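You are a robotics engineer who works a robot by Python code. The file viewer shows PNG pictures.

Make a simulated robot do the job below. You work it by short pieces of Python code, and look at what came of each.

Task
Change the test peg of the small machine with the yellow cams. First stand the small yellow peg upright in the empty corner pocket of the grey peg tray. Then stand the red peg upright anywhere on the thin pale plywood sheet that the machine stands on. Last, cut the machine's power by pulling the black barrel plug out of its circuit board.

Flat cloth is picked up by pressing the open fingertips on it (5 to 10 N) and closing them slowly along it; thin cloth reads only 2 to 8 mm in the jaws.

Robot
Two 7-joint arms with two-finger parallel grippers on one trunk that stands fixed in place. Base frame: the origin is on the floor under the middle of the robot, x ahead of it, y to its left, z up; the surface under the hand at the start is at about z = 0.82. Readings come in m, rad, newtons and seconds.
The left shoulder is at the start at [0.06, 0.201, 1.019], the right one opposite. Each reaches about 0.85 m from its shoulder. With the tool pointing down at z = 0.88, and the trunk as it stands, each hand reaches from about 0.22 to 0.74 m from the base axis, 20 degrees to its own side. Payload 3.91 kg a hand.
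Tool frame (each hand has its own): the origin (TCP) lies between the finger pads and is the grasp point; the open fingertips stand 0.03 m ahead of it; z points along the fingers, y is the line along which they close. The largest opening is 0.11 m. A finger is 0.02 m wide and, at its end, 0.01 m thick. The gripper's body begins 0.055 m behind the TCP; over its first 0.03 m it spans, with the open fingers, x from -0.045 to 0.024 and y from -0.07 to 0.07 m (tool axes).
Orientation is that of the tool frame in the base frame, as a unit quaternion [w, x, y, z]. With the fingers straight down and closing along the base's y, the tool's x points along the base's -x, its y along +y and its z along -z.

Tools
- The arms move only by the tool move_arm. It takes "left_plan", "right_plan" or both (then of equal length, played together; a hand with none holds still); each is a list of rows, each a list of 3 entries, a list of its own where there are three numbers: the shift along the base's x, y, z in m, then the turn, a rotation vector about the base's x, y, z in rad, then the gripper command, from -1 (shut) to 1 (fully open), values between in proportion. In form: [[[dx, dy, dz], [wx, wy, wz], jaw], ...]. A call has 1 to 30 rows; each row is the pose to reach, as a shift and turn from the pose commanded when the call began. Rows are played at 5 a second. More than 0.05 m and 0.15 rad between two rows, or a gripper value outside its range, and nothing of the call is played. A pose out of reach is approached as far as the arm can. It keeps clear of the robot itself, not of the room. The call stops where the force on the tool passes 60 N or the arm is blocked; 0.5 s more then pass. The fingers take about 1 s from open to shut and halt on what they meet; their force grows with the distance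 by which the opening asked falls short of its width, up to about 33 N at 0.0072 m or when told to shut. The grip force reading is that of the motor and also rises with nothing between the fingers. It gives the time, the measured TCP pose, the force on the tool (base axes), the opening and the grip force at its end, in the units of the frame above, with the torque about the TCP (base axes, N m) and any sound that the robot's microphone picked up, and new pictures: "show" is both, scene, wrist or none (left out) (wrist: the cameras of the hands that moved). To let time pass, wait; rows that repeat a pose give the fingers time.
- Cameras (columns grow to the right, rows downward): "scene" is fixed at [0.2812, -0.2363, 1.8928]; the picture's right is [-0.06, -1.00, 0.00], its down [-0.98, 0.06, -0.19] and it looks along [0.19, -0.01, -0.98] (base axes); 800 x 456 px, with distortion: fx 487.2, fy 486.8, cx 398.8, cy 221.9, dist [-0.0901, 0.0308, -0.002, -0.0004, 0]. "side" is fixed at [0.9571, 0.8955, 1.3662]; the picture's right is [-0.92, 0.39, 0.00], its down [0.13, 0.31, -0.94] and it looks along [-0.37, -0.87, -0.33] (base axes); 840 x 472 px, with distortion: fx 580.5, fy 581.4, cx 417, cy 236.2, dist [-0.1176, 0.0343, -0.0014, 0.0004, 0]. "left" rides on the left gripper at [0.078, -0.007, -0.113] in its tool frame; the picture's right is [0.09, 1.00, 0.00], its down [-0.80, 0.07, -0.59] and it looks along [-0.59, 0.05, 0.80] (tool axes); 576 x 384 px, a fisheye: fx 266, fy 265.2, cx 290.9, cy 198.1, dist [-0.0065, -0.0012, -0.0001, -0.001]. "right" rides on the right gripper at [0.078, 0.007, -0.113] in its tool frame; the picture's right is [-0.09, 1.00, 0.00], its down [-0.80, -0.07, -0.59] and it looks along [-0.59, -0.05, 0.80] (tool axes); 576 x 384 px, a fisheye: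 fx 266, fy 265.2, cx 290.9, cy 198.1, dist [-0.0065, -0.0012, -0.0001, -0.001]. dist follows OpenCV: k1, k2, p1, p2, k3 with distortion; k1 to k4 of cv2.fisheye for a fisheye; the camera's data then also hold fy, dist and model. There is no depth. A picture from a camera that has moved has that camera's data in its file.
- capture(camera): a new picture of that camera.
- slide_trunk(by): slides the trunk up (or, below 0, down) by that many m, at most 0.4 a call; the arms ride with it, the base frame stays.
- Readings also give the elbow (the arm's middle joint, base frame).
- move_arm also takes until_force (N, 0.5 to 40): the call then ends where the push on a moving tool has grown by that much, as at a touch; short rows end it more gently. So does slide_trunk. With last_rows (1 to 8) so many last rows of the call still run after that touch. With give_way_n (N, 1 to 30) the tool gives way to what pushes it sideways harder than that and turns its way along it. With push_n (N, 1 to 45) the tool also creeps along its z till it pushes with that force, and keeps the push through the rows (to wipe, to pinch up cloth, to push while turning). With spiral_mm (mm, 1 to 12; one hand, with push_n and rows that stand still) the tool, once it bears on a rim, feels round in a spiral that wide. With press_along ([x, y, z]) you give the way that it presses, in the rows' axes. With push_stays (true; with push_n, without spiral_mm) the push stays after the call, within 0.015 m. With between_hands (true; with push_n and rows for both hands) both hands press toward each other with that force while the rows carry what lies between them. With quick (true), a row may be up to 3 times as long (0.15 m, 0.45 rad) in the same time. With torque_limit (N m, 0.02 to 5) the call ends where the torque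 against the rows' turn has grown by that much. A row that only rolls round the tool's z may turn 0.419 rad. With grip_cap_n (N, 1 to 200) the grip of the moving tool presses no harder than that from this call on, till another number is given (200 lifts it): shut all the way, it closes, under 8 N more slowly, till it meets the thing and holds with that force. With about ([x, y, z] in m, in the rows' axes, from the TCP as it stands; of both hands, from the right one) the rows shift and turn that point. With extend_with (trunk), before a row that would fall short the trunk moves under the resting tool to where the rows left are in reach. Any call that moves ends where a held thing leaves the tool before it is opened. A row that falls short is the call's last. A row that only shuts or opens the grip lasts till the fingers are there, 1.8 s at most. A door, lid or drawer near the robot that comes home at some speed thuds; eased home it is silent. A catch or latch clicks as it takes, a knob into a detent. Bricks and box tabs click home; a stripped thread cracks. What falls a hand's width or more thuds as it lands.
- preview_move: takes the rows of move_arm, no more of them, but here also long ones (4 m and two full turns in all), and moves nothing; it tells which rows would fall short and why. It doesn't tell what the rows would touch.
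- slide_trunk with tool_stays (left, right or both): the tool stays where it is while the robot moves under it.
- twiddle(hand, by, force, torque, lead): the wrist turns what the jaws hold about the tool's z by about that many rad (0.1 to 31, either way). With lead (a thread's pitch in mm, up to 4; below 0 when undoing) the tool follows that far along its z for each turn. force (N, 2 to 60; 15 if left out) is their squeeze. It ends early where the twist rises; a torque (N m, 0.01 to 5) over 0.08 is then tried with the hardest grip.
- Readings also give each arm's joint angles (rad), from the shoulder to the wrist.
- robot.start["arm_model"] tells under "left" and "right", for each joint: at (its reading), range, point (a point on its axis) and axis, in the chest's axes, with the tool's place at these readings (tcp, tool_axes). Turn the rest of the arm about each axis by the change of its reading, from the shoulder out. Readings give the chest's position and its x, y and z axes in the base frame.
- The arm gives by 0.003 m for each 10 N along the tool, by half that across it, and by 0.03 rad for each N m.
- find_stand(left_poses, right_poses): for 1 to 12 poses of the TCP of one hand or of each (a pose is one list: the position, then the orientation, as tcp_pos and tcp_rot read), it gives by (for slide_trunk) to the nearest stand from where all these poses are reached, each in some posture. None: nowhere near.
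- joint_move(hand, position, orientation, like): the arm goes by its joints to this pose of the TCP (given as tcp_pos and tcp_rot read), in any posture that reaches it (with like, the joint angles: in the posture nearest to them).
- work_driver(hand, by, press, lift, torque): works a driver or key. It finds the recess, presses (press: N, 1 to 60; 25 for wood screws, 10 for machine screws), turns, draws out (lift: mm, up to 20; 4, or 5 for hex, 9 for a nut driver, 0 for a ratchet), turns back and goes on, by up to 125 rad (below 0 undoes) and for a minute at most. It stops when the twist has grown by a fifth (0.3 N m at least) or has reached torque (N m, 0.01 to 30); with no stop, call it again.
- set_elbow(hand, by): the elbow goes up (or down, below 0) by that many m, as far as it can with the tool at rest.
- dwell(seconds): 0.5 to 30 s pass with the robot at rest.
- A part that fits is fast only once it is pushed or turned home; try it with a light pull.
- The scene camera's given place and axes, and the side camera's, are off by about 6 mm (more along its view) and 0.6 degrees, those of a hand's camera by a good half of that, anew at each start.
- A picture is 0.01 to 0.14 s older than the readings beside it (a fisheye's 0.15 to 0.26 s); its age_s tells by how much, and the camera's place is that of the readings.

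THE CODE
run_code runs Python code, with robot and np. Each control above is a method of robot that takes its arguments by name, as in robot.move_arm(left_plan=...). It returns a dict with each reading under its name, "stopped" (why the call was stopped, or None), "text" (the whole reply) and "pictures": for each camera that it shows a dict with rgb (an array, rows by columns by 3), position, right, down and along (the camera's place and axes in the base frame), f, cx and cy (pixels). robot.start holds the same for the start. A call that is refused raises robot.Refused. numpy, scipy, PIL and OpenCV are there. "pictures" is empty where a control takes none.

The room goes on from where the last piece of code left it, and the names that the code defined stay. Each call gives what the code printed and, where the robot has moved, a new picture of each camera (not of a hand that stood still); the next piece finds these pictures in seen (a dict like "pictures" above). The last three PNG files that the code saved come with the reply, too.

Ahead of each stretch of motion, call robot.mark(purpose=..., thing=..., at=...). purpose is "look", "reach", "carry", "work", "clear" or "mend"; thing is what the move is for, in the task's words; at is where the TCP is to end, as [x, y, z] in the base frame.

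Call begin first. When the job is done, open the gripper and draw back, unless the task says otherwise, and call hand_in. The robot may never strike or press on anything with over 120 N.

Request:
begin()

```text
The code runs in /workdir/runs/start0.
time: 0.0
left_tcp_pos: [0.4436, -0.041, 1.0489]
left_tcp_rot: [0.0, 0.0, 1.0, -0.001]
left_ft_force: [0.3, 0.8, -0.1]
left_ft_torque: [0.02, 0.01, -0.01]
left_opening: 0.1102
left_finger_force: 0.0
left_joint angles: [-0.716, 0.656, -0.063, 1.34, -0.241, 1.37, 0.737]
left_elbow: [0.217, 0.1667, 1.3175]
right_tcp_pos: [0.4183, -0.4443, 1.1143]
right_tcp_rot: [0.0, 0.0, 1.0, 0.001]
right_ft_force: [-0.6, 1.1, -0.5]
right_ft_torque: [0.01, 0.0, 0.01]
right_opening: 0.1099
right_finger_force: 0.3
right_joint angles: [0.211, 0.201, -0.152, 1.258, -0.297, 1.559, -0.375]
right_elbow: [0.1269, -0.3282, 1.3242]
trunk travel left (down, up): [-0.463, 0.127]
chest position: [0.0024, -0.0014, 1.0182]
chest axes: [[1.0, 0.0, -0.0017], [0.0, 1.0, 0.0011], [0.0017, -0.0011, 1.0]]
at 0 s; pictures: scene, right, left, side
```

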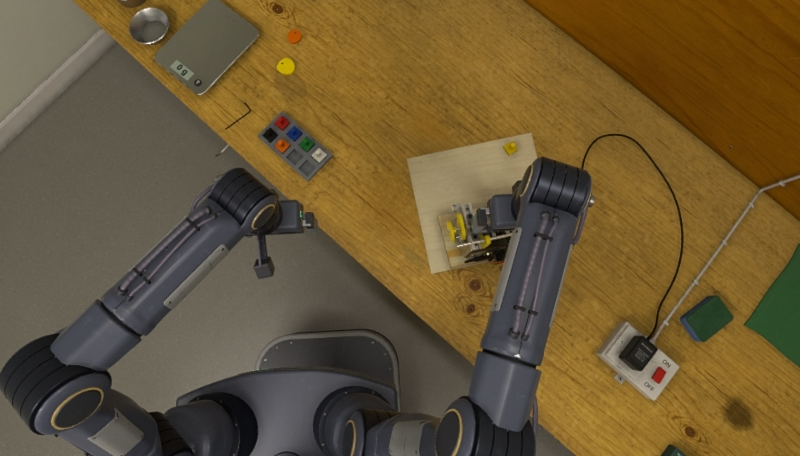

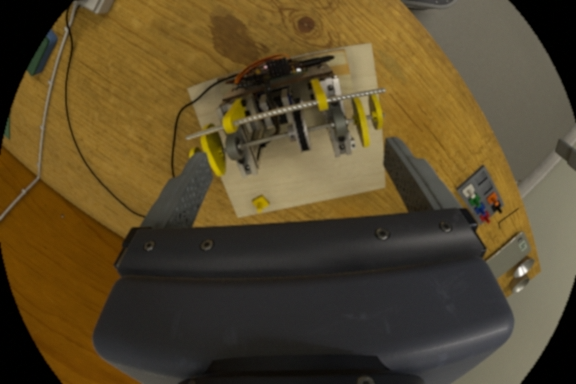

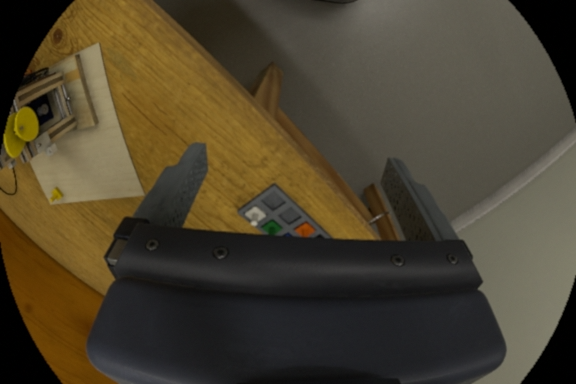

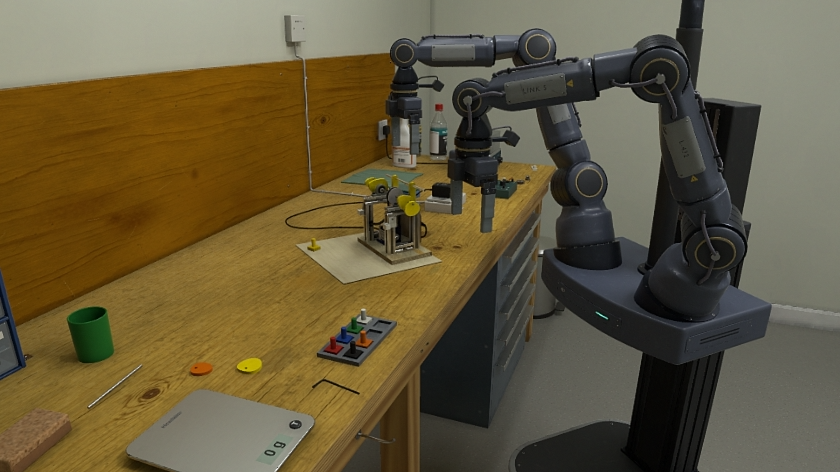

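```python
import cv2, numpy as np
from PIL import Image
S=robot.start
print(S.keys())
P=S['pictures']
for k,v in P.items():
    print(k,{a:(b if a!='rgb' else b.shape) for a,b in v.items()})
print(S['arm_model'])
def crop(p,box,s,name):
    im=Image.fromarray(p['rgb'] if isinstance(p,dict) else p).crop(box)
    im=im.resize((im.width*s,im.height*s),Image.BICUBIC); im.save(name)
crop(P['scene'],(390,110,630,290),5,'a.png')
crop(P['scene'],(240,95,350,195),9,'b.png')
crop(P['side'],(270,150,470,300),6,'c.png')
```

```text
dict_keys(['stopped', 'text', 'time', 'left_tcp_pos', 'left_tcp_rot', 'left_ft_force', 'left_ft_torque', 'left_opening', 'left_finger_force', 'left_joint angles', 'left_elbow', 'right_tcp_pos', 'right_tcp_rot', 'right_ft_force', 'right_ft_torque', 'right_opening', 'right_finger_force', 'right_joint angles', 'right_elbow', 'trunk travel left (down, up)', 'chest position', 'chest axes', 'pictures', 'arm_model'])
scene {'position': array([ 0.2812, -0.2363,  1.8928]), 'right': array([-0.0562, -0.9984,  0.    ]), 'down': array([-0.9801,  0.0551, -0.1907]), 'along': array([ 0.1904, -0.0107, -0.9816]), 'f': 487.2, 'cx': 398.8, 'cy': 221.9, 'fy': 486.8, 'dist': array([-0.0901,  0.0308, -0.002 , -0.0004,  0.    ]), 'model': 'radial', 'age_s': 0.051, 'rgb': (456, 800, 3)}
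right {'position': array([ 0.3407, -0.436 ,  1.2284]), 'right': array([0.0884, 0.9961, 0.0015]), 'down': array([ 0.8012, -0.072 ,  0.5941]), 'along': array([ 0.5919, -0.0513, -0.8044]), 'f': 266.0, 'cx': 290.9, 'cy': 198.1, 'fy': 265.2, 'dist': array([-0.0065, -0.0012, -0.0001, -0.001 ]), 'model': 'fisheye', 'age_s': 0.241, 'rgb': (384, 576, 3)}
left {'position': array([ 0.367 , -0.0478,  1.1627]), 'right': array([-0.0882,  0.9961,  0.0019]), 'down': array([0.8013, 0.0699, 0.5941]), 'along': array([ 0.5916,  0.054 , -0.8044]), 'f': 266.0, 'cx': 290.9, 'cy': 198.1, 'fy': 265.2, 'dist': array([-0.0065, -0.0012, -0.0001, -0.001 ]), 'model': 'fisheye', 'age_s': 0.224, 'rgb': (384, 576, 3)}
side {'position': array([0.9571, 0.8955, 1.3662]), 'right': array([-0.9211,  0.3894,  0.    ]), 'down': array([ 0.1292,  0.3055, -0.9434]), 'along': array([-0.3673, -0.8689, -0.3317]), 'f': 580.5, 'cx': 417.0, 'cy': 236.2, 'fy': 581.4, 'dist': array([-0.1176,  0.0343, -0.0014,  0.0004,  0.    ]), 'model': 'radial', 'age_s': 0.049, 'rgb': (472, 840, 3)}
{'left': {'at': [-0.71628, 0.65624, -0.06266, 1.34076, -0.24086, 1.37026, 0.7374], 'range': [[-2.25147, 2.25147], [-1.46608, 2.05949], [-2.56563, 2.56563], [0.03491, 2.6529], [-2.86234, 2.86234], [-2.00713, 2.00713], [-3.00197, 3.00197]], 'point': [[0.0585, 0.1472, -0.151], [0.0583, 0.2025, 0.0001], [0.1048, 0.192, 0.0896], [0.2133, 0.1675, 0.2984], [0.2858, 0.1017, 0.2788], [0.4398, -0.0382, 0.2371], [0.44, -0.0383, 0.1671]], 'axis': [[-0.0016, 0.3439, 0.939], [0.657, 0.7082, -0.2583], [-0.4587, 0.1037, -0.8825], [0.6183, 0.7506, -0.2332], [-0.726, 0.6591, 0.1964], [0.6723, 0.7403, 0.0008], [-0.0026, 0.0013, 1.0]], 'slides': [False, False, False, False, False, False, False], 'tcp': [0.4404, -0.0384, 0.0321], 'tool_axes': [[-1.0, -0.0001, -0.0026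], [-0.0001, 1.0, -0.0013], [0.0026, -0.0013, -1.0]]}, 'right': {'at': [0.21188, 0.20019, -0.15219, 1.25821, -0.29601, 1.55823, -0.37455], 'range': [[-2.25147, 2.25147], [-1.46608, 2.05949], [-2.56563, 2.56563], [0.03491, 2.6529], [-2.86234, 2.86234], [-2.00713, 2.00713], [-3.00197, 3.00197]], 'point': [[0.0585, -0.1453, -0.1507], [0.0583, -0.2003, 0.0005], [0.0778, -0.2383, 0.0925], [0.1235, -0.3268, 0.3071], [0.2164, -0.3634, 0.3061], [0.4138, -0.441, 0.3041], [0.414, -0.441, 0.2341]], 'axis': [[0.0016, 0.3419, -0.9398], [0.2097, 0.9187, 0.3346], [0.1929, -0.3743, 0.907], [0.3526, 0.8891, 0.292], [0.9306, -0.3658, -0.0098], [0.3658, 0.9307, 0.0004], [0.0028, -0.0007, -1.0]], 'slides': [False, False, False, False, False, False, False], 'tcp': [0.4144, -0.4411, 0.0991], 'tool_axes': [[-1.0, 0.0, -0.0028], [0.0, 1.0, -0.0007], [0.0028, -0.0007, -1.0]]}}
at 0 s; pictures: a.png, b.png, c.png
```

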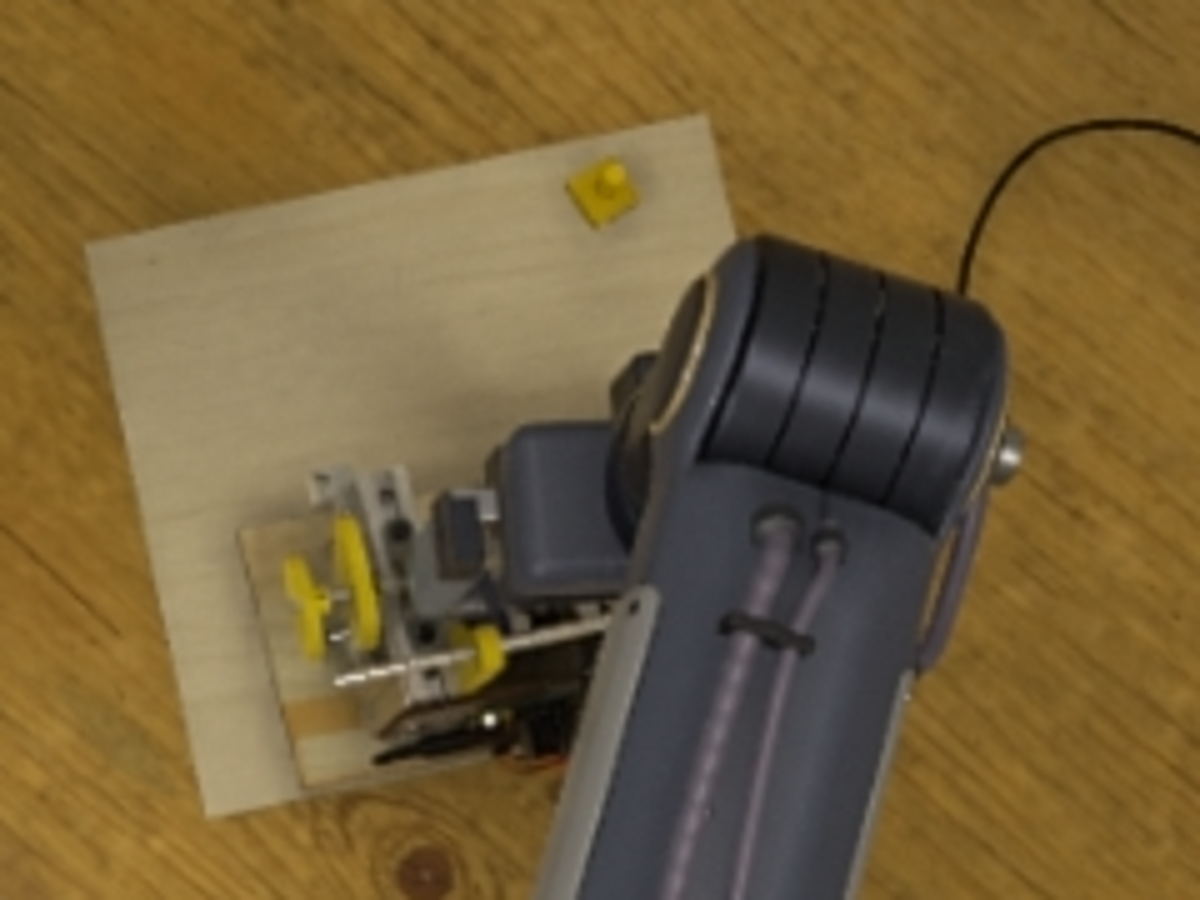

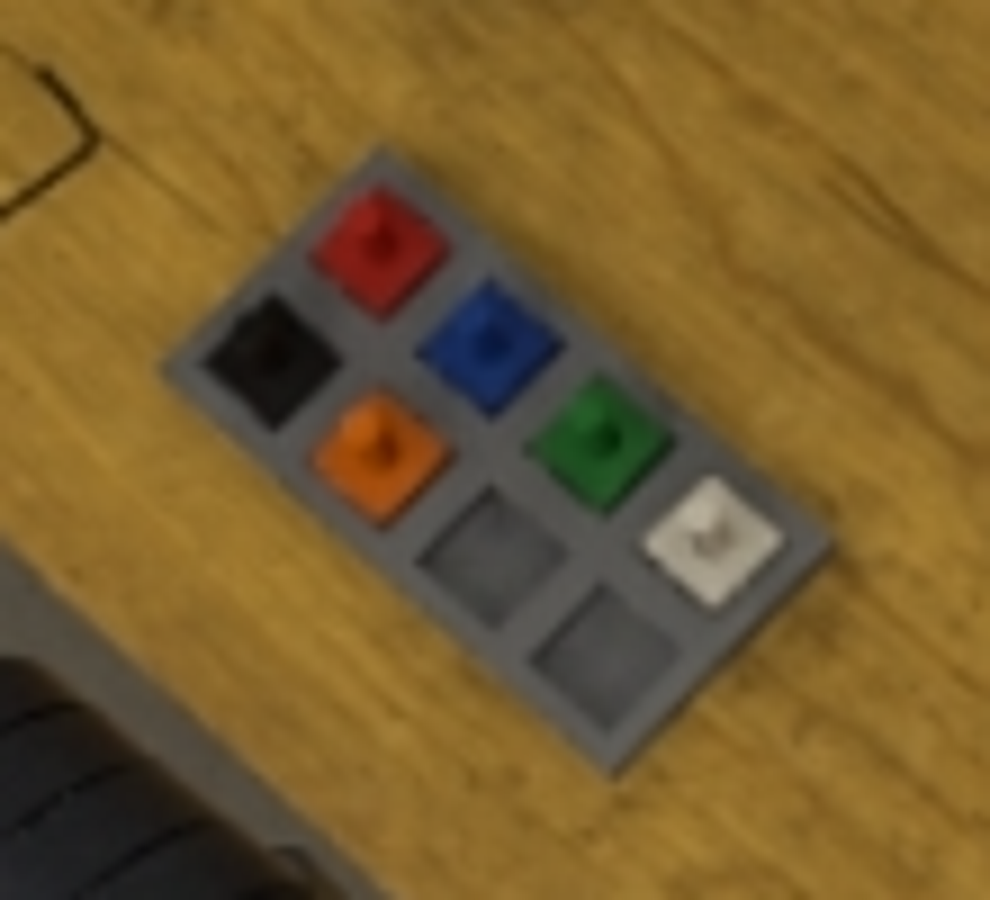

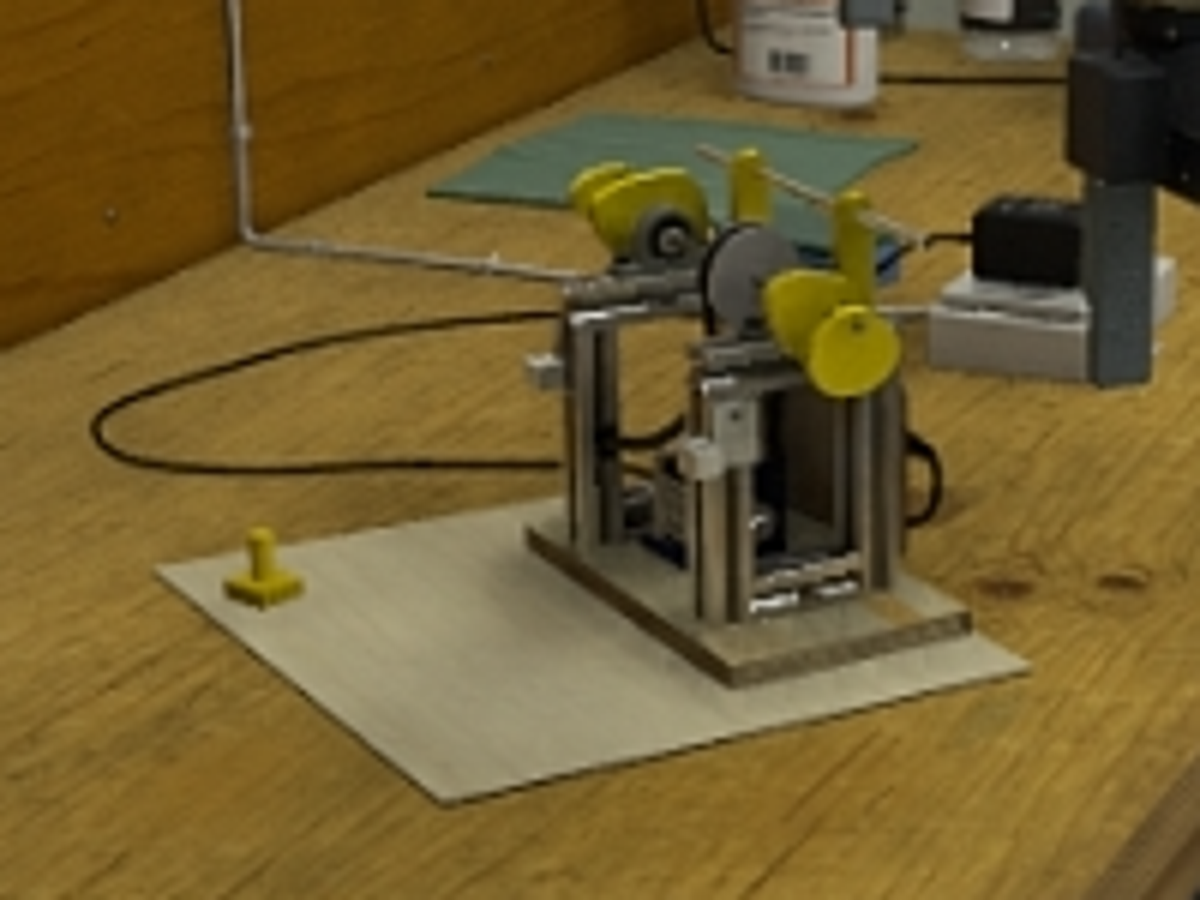

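```python
from scipy.spatial.transform import Rotation as Rot
def K(p): return np.array([[p['f'],0,p['cx']],[0,p['fy'],p['cy']],[0,0,1.]])
def RM(p): return np.stack([p['right'],p['down'],p['along']],1)
def ray(p,uv):
    a=np.array(uv,float).reshape(1,1,2)
    if p['model']=='fisheye': n=cv2.fisheye.undistortPoints(a,K(p),np.array(p['dist']))
    else: n=cv2.undistortPointsIter(a,K(p),np.array(p['dist']),None,None,(3,100,1e-9))
    d=RM(p)@np.r_[n.ravel(),1]; return d/np.linalg.norm(d)
def onz(p,uv,z):
    d=ray(p,uv); o=np.array(p['position']); return o+d*(z-o[2])/d[2]
def proj(p,X):
    X=np.atleast_2d(np.array(X,float)); c=(X-p['position'])@RM(p)
    if p['model']=='fisheye': u,_=cv2.fisheye.projectPoints(c.reshape(-1,1,3),np.zeros(3),np.zeros(3),K(p),np.array(p['dist']))
    else: u,_=cv2.projectPoints(c,np.zeros(3),np.zeros(3),K(p),np.array(p['dist']))
    return u.reshape(-1,2)
def tri(*obs):
    A=np.zeros((3,3));b=np.zeros(3)
    for p,uv in obs:
        d=ray(p,uv);M=np.eye(3)-np.outer(d,d);A+=M;b+=M@p['position']
    X=np.linalg.solve(A,b)
    return X,[np.round(proj(p,X)[0]-uv,1) for p,uv in obs]
def uc(box,s,xy): return (box[0]+(xy[0]+.5)/s-.5, box[1]+(xy[1]+.5)/s-.5)
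np.set_printoptions(precision=4,suppress=True)
crop(P['right'],(165,30,405,230),5,'a.png')
crop(P['left'],(0,30,160,220),6,'b.png')
crop(P['side'],(305,295,410,375),10,'c.png')
```

```text
at 0 s; pictures: a.png, b.png, c.png
```

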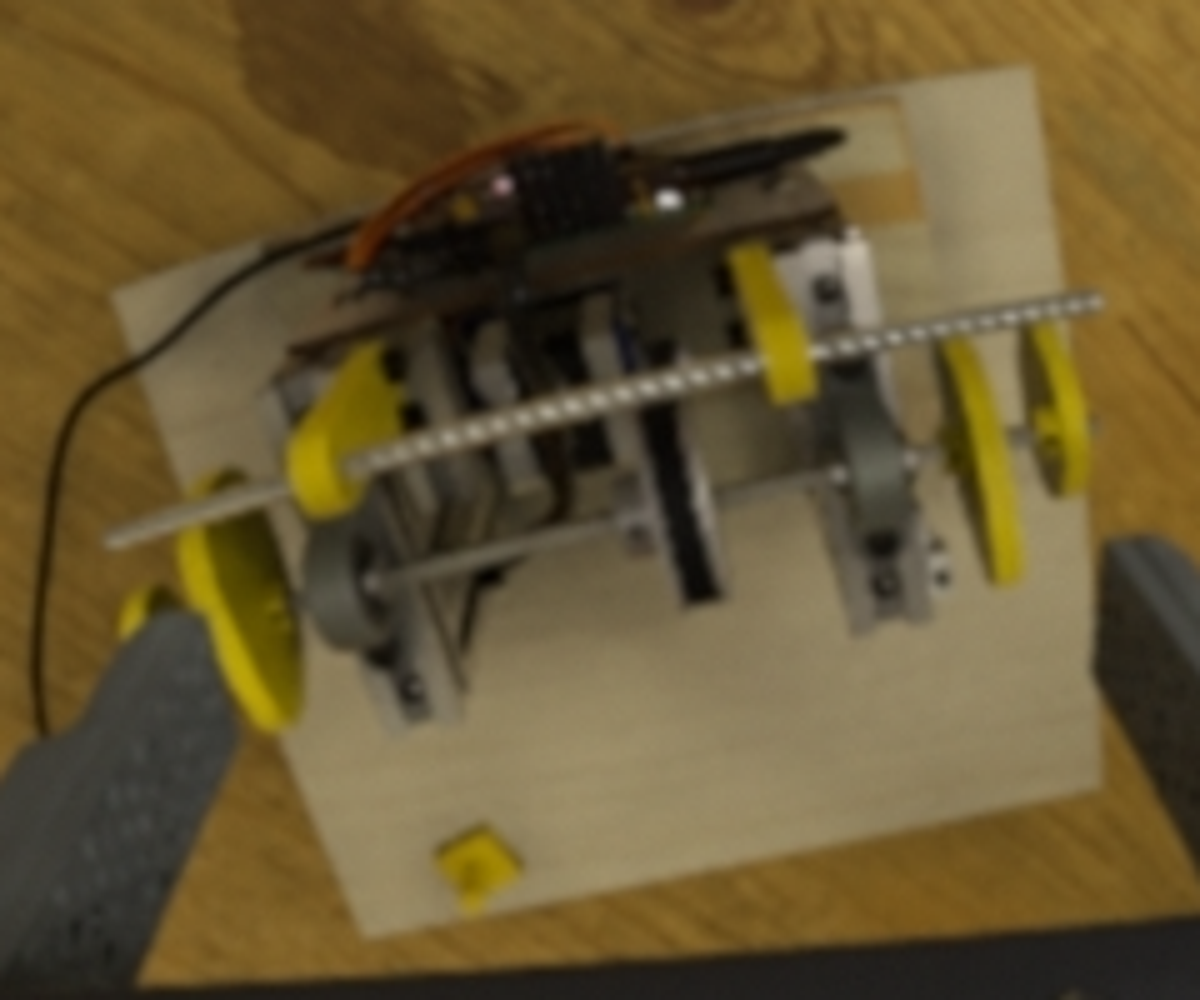

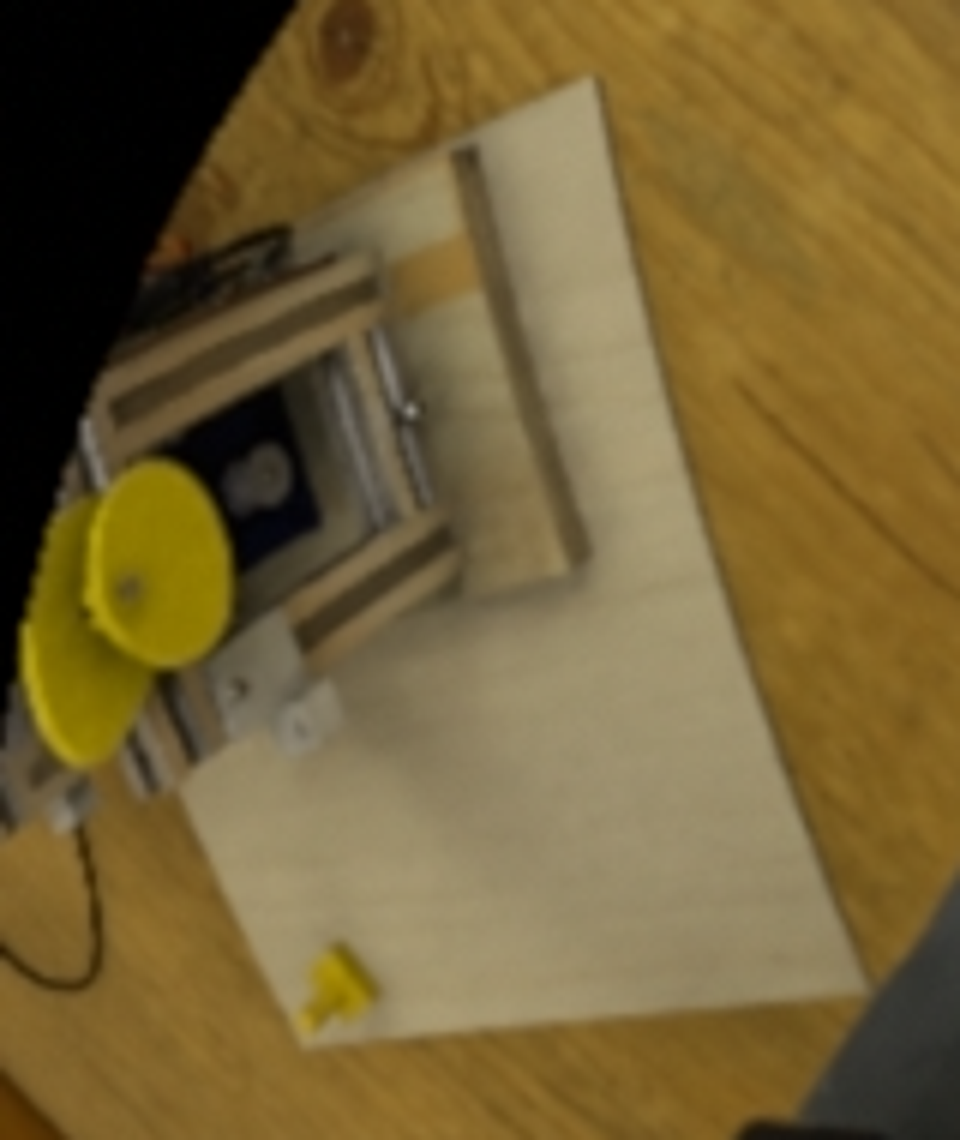

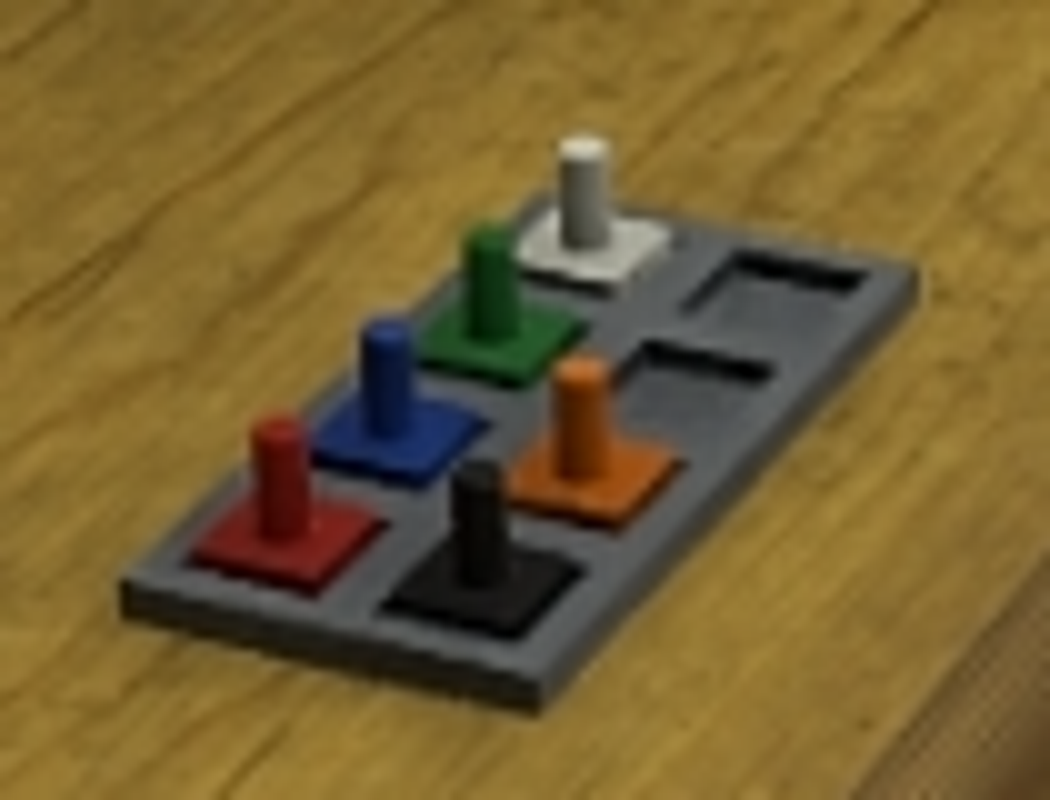

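```python
crop(P['left'],(228,175,338,245),10,'a.png')
crop(P['right'],(445,155,515,235),10,'b.png')
crop(P['scene'],(495,133,525,163),25,'c.png')
```

```text
at 0 s; pictures: a.png, b.png, c.png
```

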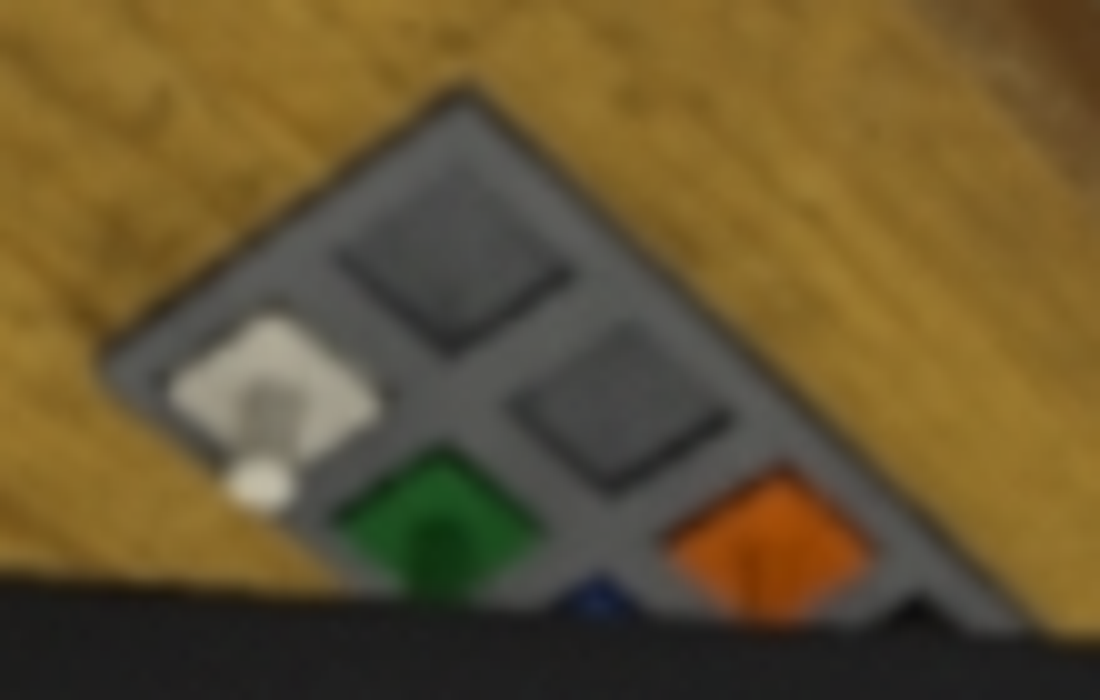

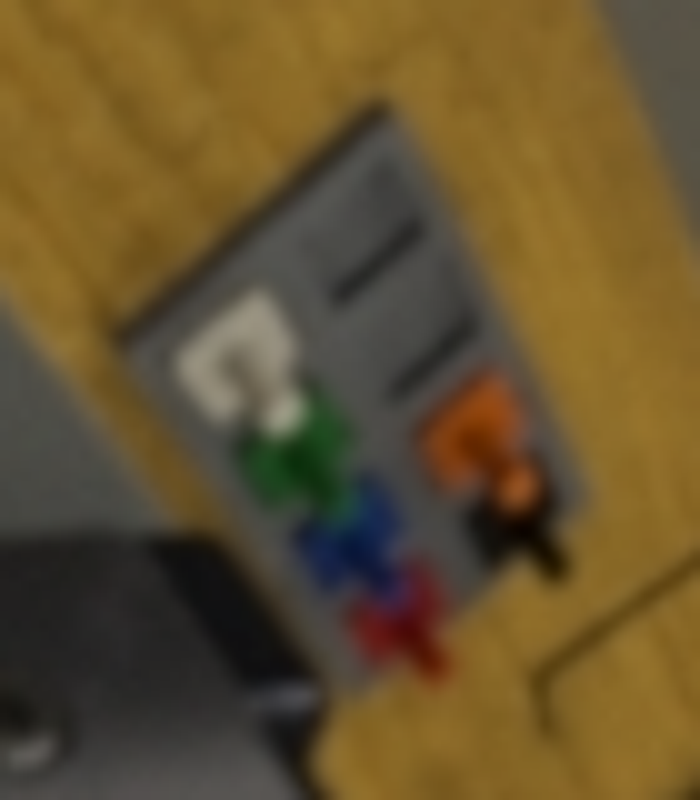

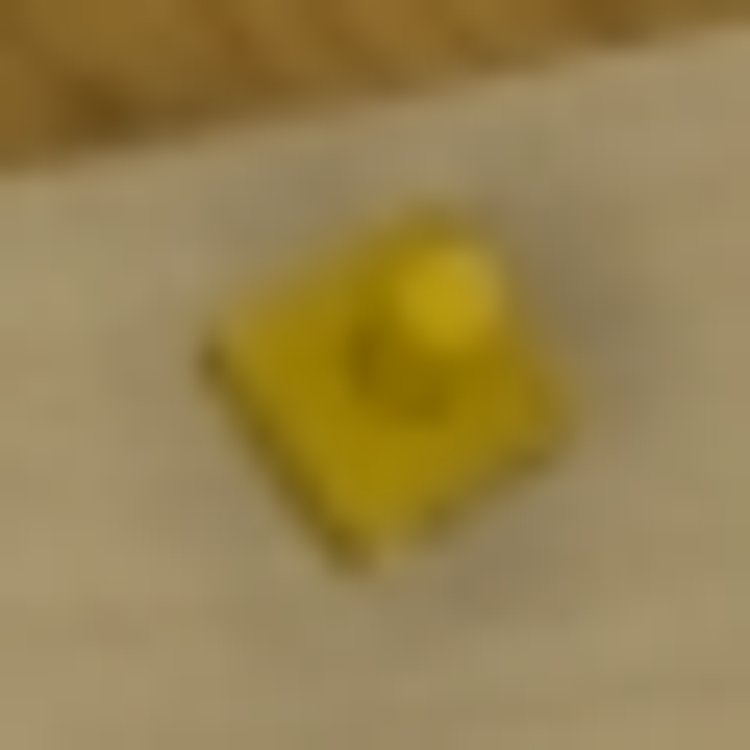

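```python
from scipy.optimize import least_squares
OBS=[] # (camname, pic, ptname, uv)
def add(cam,pic,box,s,d):
    for k,xy in d.items(): OBS.append((cam,pic,k,np.array(uc(box,s,xy))))
add('scene',P['scene'],(390,110),5,dict(A=(86,245),B=(706,114),C=(209,817),Ytop=(613,174),rodL=(338,681),mbFL=(240,528),mbNL=(303,786)))
add('side',P['side'],(270,150),6,dict(A=(443,801),B=(155,568),C=(1031,667),Ytop=(261,532),rodL=(918,243),rodR=(700,149),mbFL=(730,668),mbNL=(970,612),mbFR=(526,525)))
add('right',P['right'],(165,30),5,dict(A=(1101,787),B=(366,940),C=(1031,66),D=(110,294),Ytop=(472,903),rodL=(1102,298),rodR=(106,539),mbNL=(900,98)))
add('left',P['left'],(0,30),6,dict(A=(868,990),B=(305,1050),C=(594,75),Ytop=(309,1021),mbFL=(570,570),mbNL=(450,152)))
add('scene',P['scene'],(240,95),9,dict(tR=(385,143),tK=(160,370),tE=(612,774),tW=(831,539),pN=(604,581),pL=(530,655),pS=(606,733),pR=(680,657)))
add('side',P['side'],(305,295),10,dict(tR=(122,582),tK=(540,682),tE=(918,265),tW=(545,190),Wtop=(585,146),Otop=(582,365),Rtop=(279,424),pR=(738,249),pS=(868,271),pN=(677,311)))
add('left',P['left'],(228,175),10,dict(tE=(460,100),tW=(100,372),Wtop=(260,487),pN=(452,358),pR=(333,254),pL=(578,271)))
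add('right',P['right'],(445,155),10,dict(tE=(390,112),tW=(128,352),Wtop=(284,415),Otop=(519,493),Rtop=(432,667)))
add('scene',P['scene'],(240,95),9,dict(Otop=(366,428),Rtop=(366,213)))
CAMS=['scene','side','left','right']
def corr(p,c):
    q=dict(p);R0=RM(p);R=R0@Rot.from_rotvec(c[3:]).as_matrix()
    q['position']=np.array(p['position'])+R0@c[:3];q['right'],q['down'],q['along']=R.T;return q
FIX={}  # name -> (xyz, sigma)
LEVEL=[['A','B','C','D'],['tR','tK','tE','tW','pN','pL','pS','pR'],['Wtop','Otop','Rtop'],['rodL','rodR'],['mbFL','mbNL','mbFR']]
def BA(verbose=True):
    global CC,PT
    names=sorted({o[2] for o in OBS})
    x0=[]
    for n in names:
        ob=[(o[1],o[3]) for o in OBS if o[2]==n]
        x0.append(FIX[n][0] if n in FIX else tri(*ob)[0] if len(ob)>1 else onz(*ob[0],0.82))
    x0=np.r_[np.zeros(24),np.ravel(x0)]
    def un(x): return {c:x[6*i:6*i+6] for i,c in enumerate(CAMS)},{n:x[24+3*i:27+3*i] for i,n in enumerate(names)}
    def f(x):
        c,pt=un(x);r=[];cache={}
        for cam,p,n,uv in OBS:
            if id(p) not in cache: cache[id(p)]=corr(p,c[cam])
            r+=list((proj(cache[id(p)],pt[n])[0]-uv)/0.4)
        for cam in CAMS:
            k=1 if cam in('scene','side') else .55
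            r+=list(c[cam][:3]/(np.array([.004,.004,.006])*k))+list(c[cam][3:]/(.007*k))
        for L in LEVEL:
            z=np.array([pt[n][2] for n in L]); r+=list((z-z.mean())/.0003)
        for n,(X,s) in FIX.items(): r+=list((pt[n]-X)/s)
        return np.array(r)
    s=least_squares(f,x0,loss='soft_l1',f_scale=2,x_scale=0.01)
    CC,PT=un(s.x)
    if verbose:
        for c in CAMS: print(c,CC[c])
        for n in names: print(n,PT[n],[ (o[0],np.round(proj(corr(o[1],CC[o[0]]),PT[n])[0]-o[3],1).tolist()) for o in OBS if o[2]==n])
BA()
```

```text
scene [ 0.0017  0.0025 -0.0006 -0.0015  0.0042 -0.0009]
side [ 0.0045 -0.0012  0.001  -0.0037  0.0039 -0.0036]
left [ 0.001   0.0001  0.0015 -0.0015 -0.0011  0.0037]
right [-0.0007  0.0015  0.0017 -0.0006  0.0014  0.0029]
A [ 0.6313 -0.2804  0.8231] [('scene', [-0.1, -0.1]), ('side', [0.1, -0.1]), ('right', [-0.1, -0.1]), ('left', [0.0, 0.1])]
B [ 0.6806 -0.5742  0.8231] [('scene', [-0.3, -0.1]), ('side', [-0.1, 0.0]), ('right', [-0.1, 0.1]), ('left', [-0.1, -0.4])]
C [ 0.3662 -0.3186  0.823 ] [('scene', [-0.2, -0.1]), ('side', [0.0, -0.1]), ('right', [-0.1, -0.3]), ('left', [-0.1, 0.2])]
D [ 0.4099 -0.6071  0.8231] [('right', [-0.0, -0.0])]
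Otop [0.6769 0.0036 0.8536] [('side', [0.0, 0.1]), ('right', [-0.3, -0.6]), ('scene', [-0.1, -0.3])]
Rtop [0.7334 0.003  0.8534] [('side', [0.0, -0.1]), ('right', [0.2, 0.6]), ('scene', [0.1, 0.2])]
Wtop [ 0.6489 -0.0805  0.8535] [('side', [-0.1, -0.0]), ('left', [0.0, -0.1]), ('right', [-0.0, 0.0])]
Ytop [ 0.6425 -0.5205  0.8515] [('scene', [0.3, 0.2]), ('side', [0.1, 0.5]), ('right', [0.2, 0.1]), ('left', [-0.3, 0.3])]
mbFL [ 0.4924 -0.3408  0.834 ] [('scene', [0.0, 0.0]), ('side', [-0.2, -0.2]), ('left', [0.1, -0.1])]
mbFR [ 0.5171 -0.5364  0.834 ] [('side', [-0.0, -0.0])]
mbNL [ 0.376  -0.3609  0.834 ] [('scene', [0.3, 0.1]), ('side', [-0.3, -0.1]), ('right', [0.2, -0.0]), ('left', [0.1, -0.1])]
pL [ 0.6215 -0.0328  0.829 ] [('scene', [0.1, 0.3]), ('left', [0.1, 0.3])]
pN [ 0.6403 -0.0519  0.8291] [('scene', [0.1, 0.2]), ('side', [-0.1, 0.2]), ('left', [-0.0, 0.0])]
pR [ 0.6204 -0.0714  0.8291] [('scene', [0.3, -0.4]), ('side', [0.2, 0.2]), ('left', [0.1, -0.2])]
pS [ 0.6005 -0.0521  0.8292] [('scene', [0.3, -0.0]), ('side', [0.1, 0.5])]
rodL [ 0.399  -0.3568  0.9989] [('scene', [-0.1, 0.1]), ('side', [1.4, -0.0]), ('right', [-0.2, 0.3])]
rodR [ 0.4285 -0.5463  0.9989] [('side', [-0.5, -0.2]), ('right', [0.0, -0.2])]
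tE [ 0.5901 -0.0531  0.829 ] [('scene', [0.1, -0.2]), ('side', [-0.1, -0.0]), ('left', [-0.1, -0.0]), ('right', [0.5, -0.1])]
tK [0.7049 0.0632 0.8289] [('scene', [-0.3, -0.1]), ('side', [-0.0, -0.5])]
tR [0.764  0.0043 0.8289] [('scene', [-0.2, -0.0]), ('side', [-0.0, -0.3])]
tW [ 0.6482 -0.1097  0.8291] [('scene', [-0.0, 0.2]), ('side', [0.1, 0.3]), ('left', [-0.0, -0.0]), ('right', [-0.2, 0.3])]
at 0 s; pictures: none, as the robot has not moved
```

```python
def C(cam,p): return corr(p,CC[cam])
sc=C('scene',P['scene']);sd=C('side',P['side']);rr=C('right',P['right']);ll=C('left',P['left'])
q=np.array([onz(sc,uc((495,133),25,x),0.8305) for x in [(208,330),(432,195),(590,425),(366,562)]])
print(q,q.mean(0))
for i in range(4):
    d=q[(i+1)%4]-q[i];print(np.linalg.norm(d),np.degrees(np.arctan2(d[1],d[0]))%90)
print('block R',tri((sd,uc((270,150),6,(545,370))),(ll,uc((0,30),6,(70,808)))))
print('block L',tri((sd,uc((270,150),6,(700,458))),(ll,uc((0,30),6,(308,720))),(sc,uc((390,110),5,(325,490)))))
print('frame R',tri((sd,uc((270,150),6,(565,285))),(rr,uc((165,30),5,(425,722)))))
R0=np.diag([-1.,1,-1])
def rot(h,t,roll=0): return Rot.from_euler('z',h,degrees=True)*Rot.from_euler('y',-t,degrees=True)*Rot.from_matrix(R0)*Rot.from_euler('z',roll,degrees=True)
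def q2r(q): return Rot.from_quat([q[1],q[2],q[3],q[0]])
def r2q(r): x=r.as_quat(); return [x[3],x[0],x[1],x[2]]
last=S
def pose(h): return np.array(last[h+'_tcp_pos']),q2r(last[h+'_tcp_rot'])
def jaw(w): return float(np.clip(w/0.055-1,-1,1))
JAW={'left':1.,'right':1.}
from scipy.special import comb
def bez(pts,s):
    n=len(pts)-1; return sum(comb(n,i)*s**i*(1-s)**(n-i)*np.array(p) for i,p in enumerate(pts))
def ease(u): return 0.5*u+0.5*(3*u*u-2*u**3)
def path(h,ctrl,R1,j1,n,rspan=(0,1),jspan=(0,1)):
    p0,r0=pose(h); w=(R1*r0.inv()).as_rotvec() if R1 is not None else np.zeros(3); j0=JAW[h]; j1=j0 if j1 is None else j1
    rows=[]
    for i in range(1,n+1):
        u=i/n; s=ease(u)
        a=ease(np.clip((u-rspan[0])/(rspan[1]-rspan[0]),0,1)); b=np.clip((u-jspan[0])/(jspan[1]-jspan[0]),0,1)
        rows.append([(bez([p0]+list(ctrl),s)-p0).tolist(),(w*a).tolist(),float(j0+(j1-j0)*b)])
    return rows
def go(left=None,right=None,**k):
    global last
    a={}
    if left: a['left_plan']=left
    if right: a['right_plan']=right
    r=robot.move_arm(**a,**k)
    if left: JAW['left']=left[-1][2]
    if right: JAW['right']=right[-1][2]
    last={**last,**r}; print(r['text']); return r
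RY=rot(-62,20)
GY=np.array([0.6425,-0.5205,0.8473]); TY=GY-0.019*RY.apply([0,0,1])
pre=TY+[0,0,0.045]
rp=path('right',[[0.56,-0.46,1.12],[pre[0],pre[1]+0.01,1.06],pre],RY,jaw(0.04),15,rspan=(0,0.8))
lp=path('left',[[0.36,0.24,1.06]],None,None,15)
print(pre)
print(robot.preview_move(left_plan=lp,right_plan=rp)['text'])
RP=rot(-45,20); TP=np.array([0.6207,-0.052,0.849])-0.019*RP.apply([0,0,1])
for h,t in [(0,25),(0,30),(15,25),(15,30)]:
    RR=rot(h,t);TR=np.array([0.7334,0.003,0.85])-0.019*RR.apply([0,0,1])
    print(h,t,robot.find_stand(right_poses=[list(TY)+r2q(RY),list(TP)+r2q(RP),list(TR)+r2q(RR)])['text'])
```

```text
[[ 0.6481 -0.5035  0.8305]
 [ 0.6602 -0.5257  0.8305]
 [ 0.6372 -0.5381  0.8305]
 [ 0.625  -0.5159  0.8305]] [ 0.6426 -0.5208  0.8305]
0.025325643457452526 28.522888341563586
0.026133407733014567 28.209498774935923
0.02534498413319241 28.68600235334486
0.026205672596994824 28.168300601159547
block R (array([ 0.5157, -0.5065,  0.9166]), [array([-0.1, -0.2]), array([ 0.3, -0.3])])
block L (array([ 0.4922, -0.3695,  0.9149]), [array([ 0.4, -0. ]), array([ 0. , -0.8]), array([ 0.1, -1. ])])
frame R (array([ 0.5055, -0.5012,  0.954 ]), [array([0.5, 0.3]), array([-0.4,  1.2])])
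[ 0.6394 -0.5148  0.9102]
every row is in reach
0 25 by: None
0 30 by: None
15 25 by: None
15 30 by: None
at 0 s; pictures: scene, side
```

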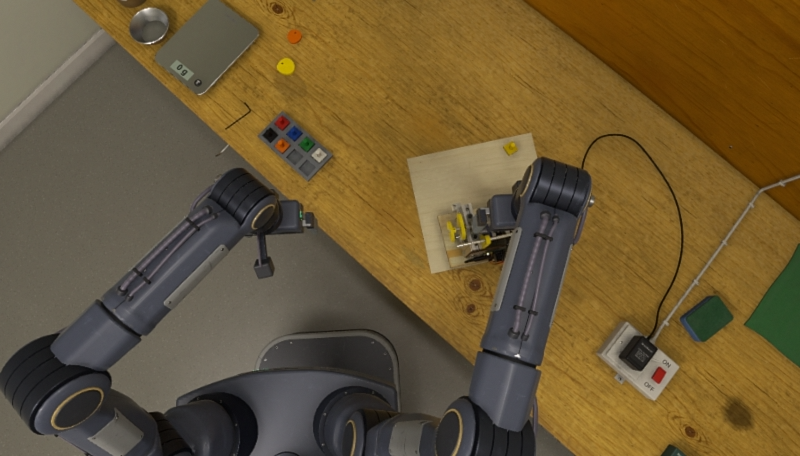

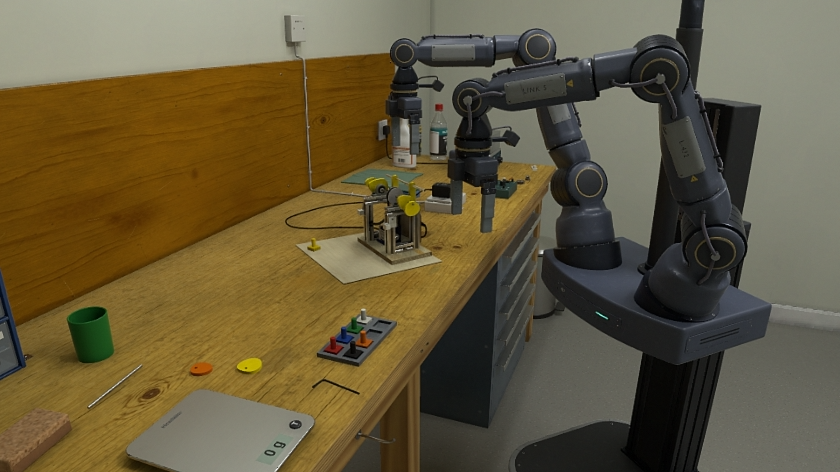

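```python
def prev(h,*poses):
    p0,r0=pose(h)
    rows=[[(np.array(p)-p0).tolist(),(r*r0.inv()).as_rotvec().tolist(),JAW[h]] for p,r in poses]
    return robot.preview_move(**{h+'_plan':rows})['text']
def fs(h,p,r): return robot.find_stand(**{h+'_poses':[list(map(float,p))+list(map(float,r2q(r)))]})['text']
print('Y',fs('right',TY,RY),prev('right',(pre,RY),(TY,RY)))
print('P',fs('right',TP,RP),prev('right',(pre,RY),(TY,RY),(pre,RY),(TP+[0,0,.04],RP),(TP,RP)))
for h,t in [(0,25),(0,30),(0,35),(15,25),(15,30),(15,35)]:
    RR=rot(h,t);TR=np.array([0.7334,0.003,0.85])-0.019*RR.apply([0,0,1])
    print(h,t,fs('right',TR,RR),prev('right',(pre,RY),(TP+[0,0,.04],RP),(TR+[0,0,.04],RR),(TR,RR)))
```

```text
Y by: 0.0 every row is in reach
P by: None right hand would fall short: row 4, 5 (row 4: the arm would meet the other arm; short by 0.036 m and 0.017 rad; the last pose is in reach with the trunk moved by 0.1 m; with extend_with the robot looks for a place from which the rows are in reach)
0 25 by: None right hand would fall short: row 2, 3, 4 (row 2: the arm would meet the other arm; short by 0.036 m and 0.017 rad; no clear posture reaches the last pose from here; it does with the tool turned by [0.244, 0.0, 0.105] rad about the base axes; with extend_with the robot looks for a place from which the rows are in reach)
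0 30 by: None right hand would fall short: row 2, 3, 4 (row 2: the arm would meet the other arm; short by 0.036 m and 0.017 rad; no clear posture reaches the last pose from here; it does with the tool turned by [0.227, 0.0, 0.14] rad about the base axes; with extend_with the robot looks for a place from which the rows are in reach)
0 35 by: None right hand would fall short: row 2, 3, 4 (row 2: the arm would meet the other arm; short by 0.036 m and 0.017 rad; no clear posture reaches the last pose from here; it does with the tool turned by [0.157, 0.192, 0.105] rad about the base axes; with extend_with the robot looks for a place from which the rows are in reach)
15 25 by: 0.1 right hand would fall short: row 2, 3 (row 2: the arm would meet the other arm; short by 0.036 m and 0.017 rad; no clear posture reaches the last pose from here; it does with the tool turned by [0.209, -0.14, 0.087] rad about the base axes; with extend_with the robot looks for a place from which the rows are in reach)
15 30 by: None right hand would fall short: row 2, 3 (row 2: the arm would meet the other arm; short by 0.036 m and 0.017 rad; the last pose is in reach with the trunk moved by -0.15 m; with extend_with the robot looks for a place from which the rows are in reach)
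15 35 by: None right hand would fall short: row 2, 3, 4 (row 2: the arm would meet the other arm; short by 0.036 m and 0.017 rad; the last pose is in reach with the trunk moved by -0.1 m; with extend_with the robot looks for a place from which the rows are in reach)
at 0 s; pictures: scene, side
```

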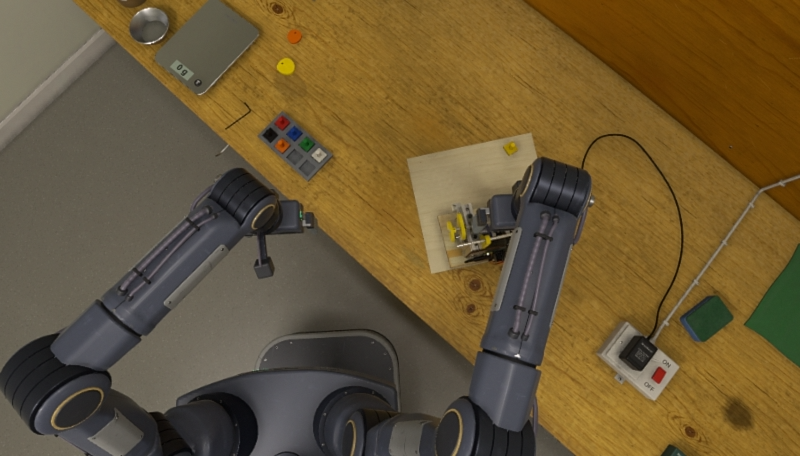

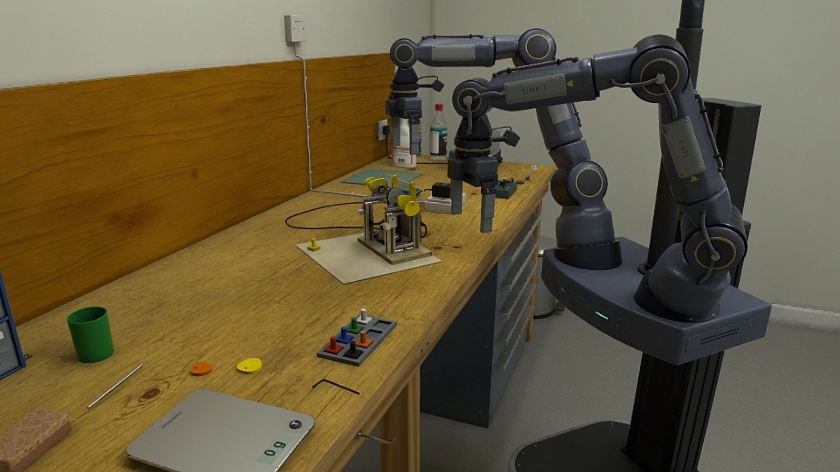

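```python
lp=path('left',[[0.36,0.21,1.05]],None,None,15)
robot.mark(purpose='reach',thing='small yellow peg',at=TY.tolist())
r=go(lp,rp)
```

```text
time: 4.2
left_tcp_pos: [0.3592, 0.2117, 1.0491]
left_tcp_rot: [-0.001, 0.0, 1.0, 0.0]
left_ft_force: [-0.5, -0.9, -0.8]
left_ft_torque: [0.01, -0.01, 0.01]
left_opening: 0.1102
left_finger_force: 0.1
left_joint angles: [-0.438, 0.042, -0.208, 1.894, -0.346, 1.306, 0.339]
left_elbow: [0.0732, 0.3125, 1.3366]
right_tcp_pos: [0.6374, -0.5137, 0.9126]
right_tcp_rot: [0.145, 0.509, 0.844, -0.09]
right_ft_force: [-1.0, 1.2, -0.6]
right_ft_torque: [-0.01, -0.03, -0.03]
right_opening: 0.0395
right_finger_force: 0.2
right_joint angles: [0.23, 0.948, -0.354, 0.747, -0.278, 1.068, 0.757]
right_elbow: [0.3248, -0.3292, 1.1837]
left joints allow a turn about the tool's z of: [3.316, -2.618]
right joints allow a turn about the tool's z of: [2.443, -4.014]
trunk travel left (down, up): [-0.463, 0.127]
chest position: [0.002, -0.0003, 1.0188]
chest axes: [[1.0, 0.0, -0.002], [0.0, 1.0, 0.0004], [0.002, -0.0004, 1.0]]
at 4 s; pictures: scene, right, left, side
```

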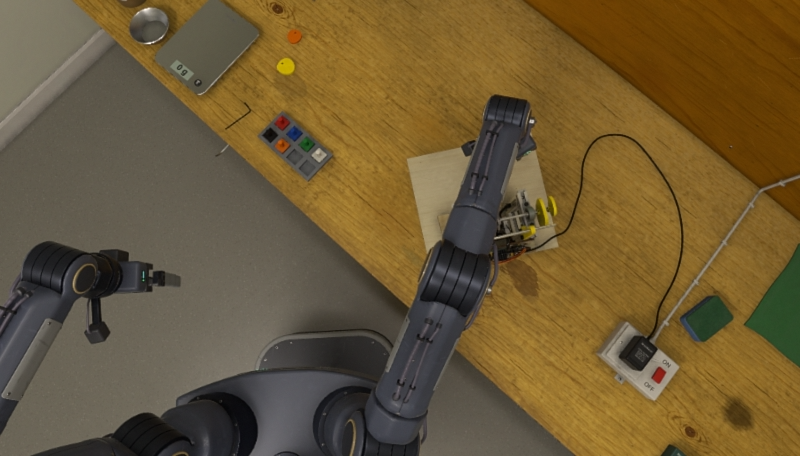

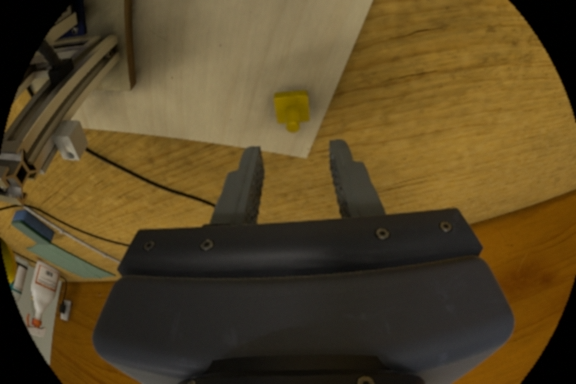

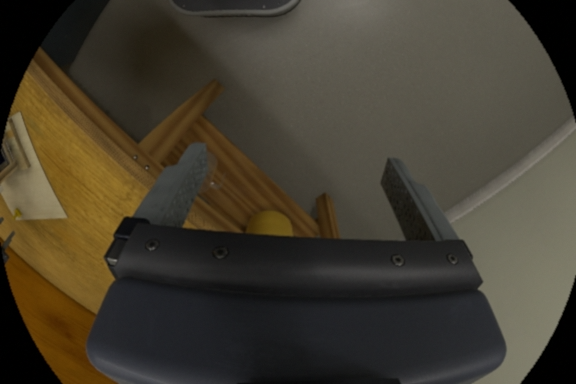

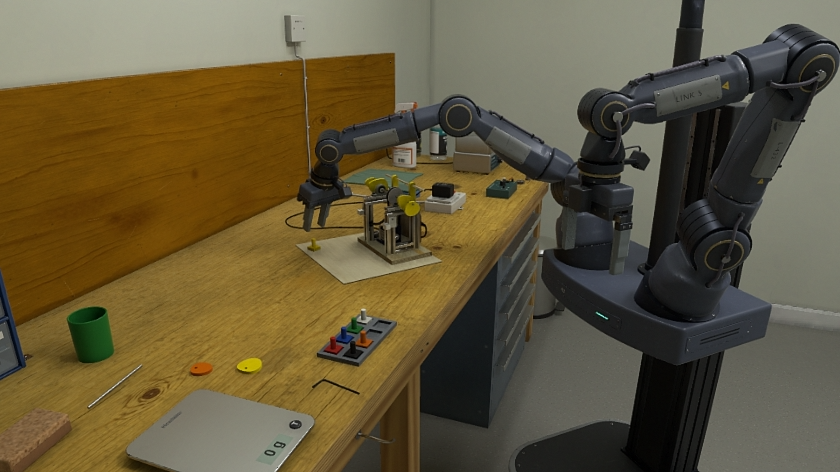

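```python
P1=dict(seen)
from PIL import ImageDraw
def over(p,box,s,name,pts=(),lines=(),gam=1):
    a=(255*(p['rgb']/255.)**gam).astype(np.uint8)
    im=Image.fromarray(a).crop(box); im=im.resize((im.width*s,im.height*s),Image.BICUBIC); d=ImageDraw.Draw(im)
    T=lambda X:(proj(p,X)-box[:2]+.5)*s-.5
    for X in pts:
        u,v=T(X)[0]; d.ellipse([u-3,v-3,u+3,v+3],outline=(255,0,255))
    for L in lines: d.line([tuple(x) for x in T(L)],fill=(0,255,255))
    im.save(name)
def sq(c,w,yaw,z):
    return [[c[0]+w/2**.5*np.cos(np.radians(yaw+45+90*i)),c[1]+w/2**.5*np.sin(np.radians(yaw+45+90*i)),z] for i in range(5)]
def tips(h):
    p,R=pose(h);o=last[h+'_opening']/2
    return [p+R.apply([[.01,s*o,.03],[-.01,s*o,.03],[-.01,s*(o+.01),.03],[.01,s*(o+.01),.03],[.01,s*o,.03],[.01,s*o,0]]) for s in(1,-1)]
c=C('right',P1['right'])
over(c,(230,70,370,190),8,'a.png',[PT['Ytop'],PT['B']],[sq(PT['Ytop'],.025,28.4,.8305)]+tips('right'))
over(P1['scene'],(480,180,590,280),10,'b.png',gam=.6)
over(C('side',P1['side']),(280,170,380,270),10,'c.png',[PT['Ytop']],tips('right'))
```

```text
at 4 s; pictures: a.png, b.png, c.png
```

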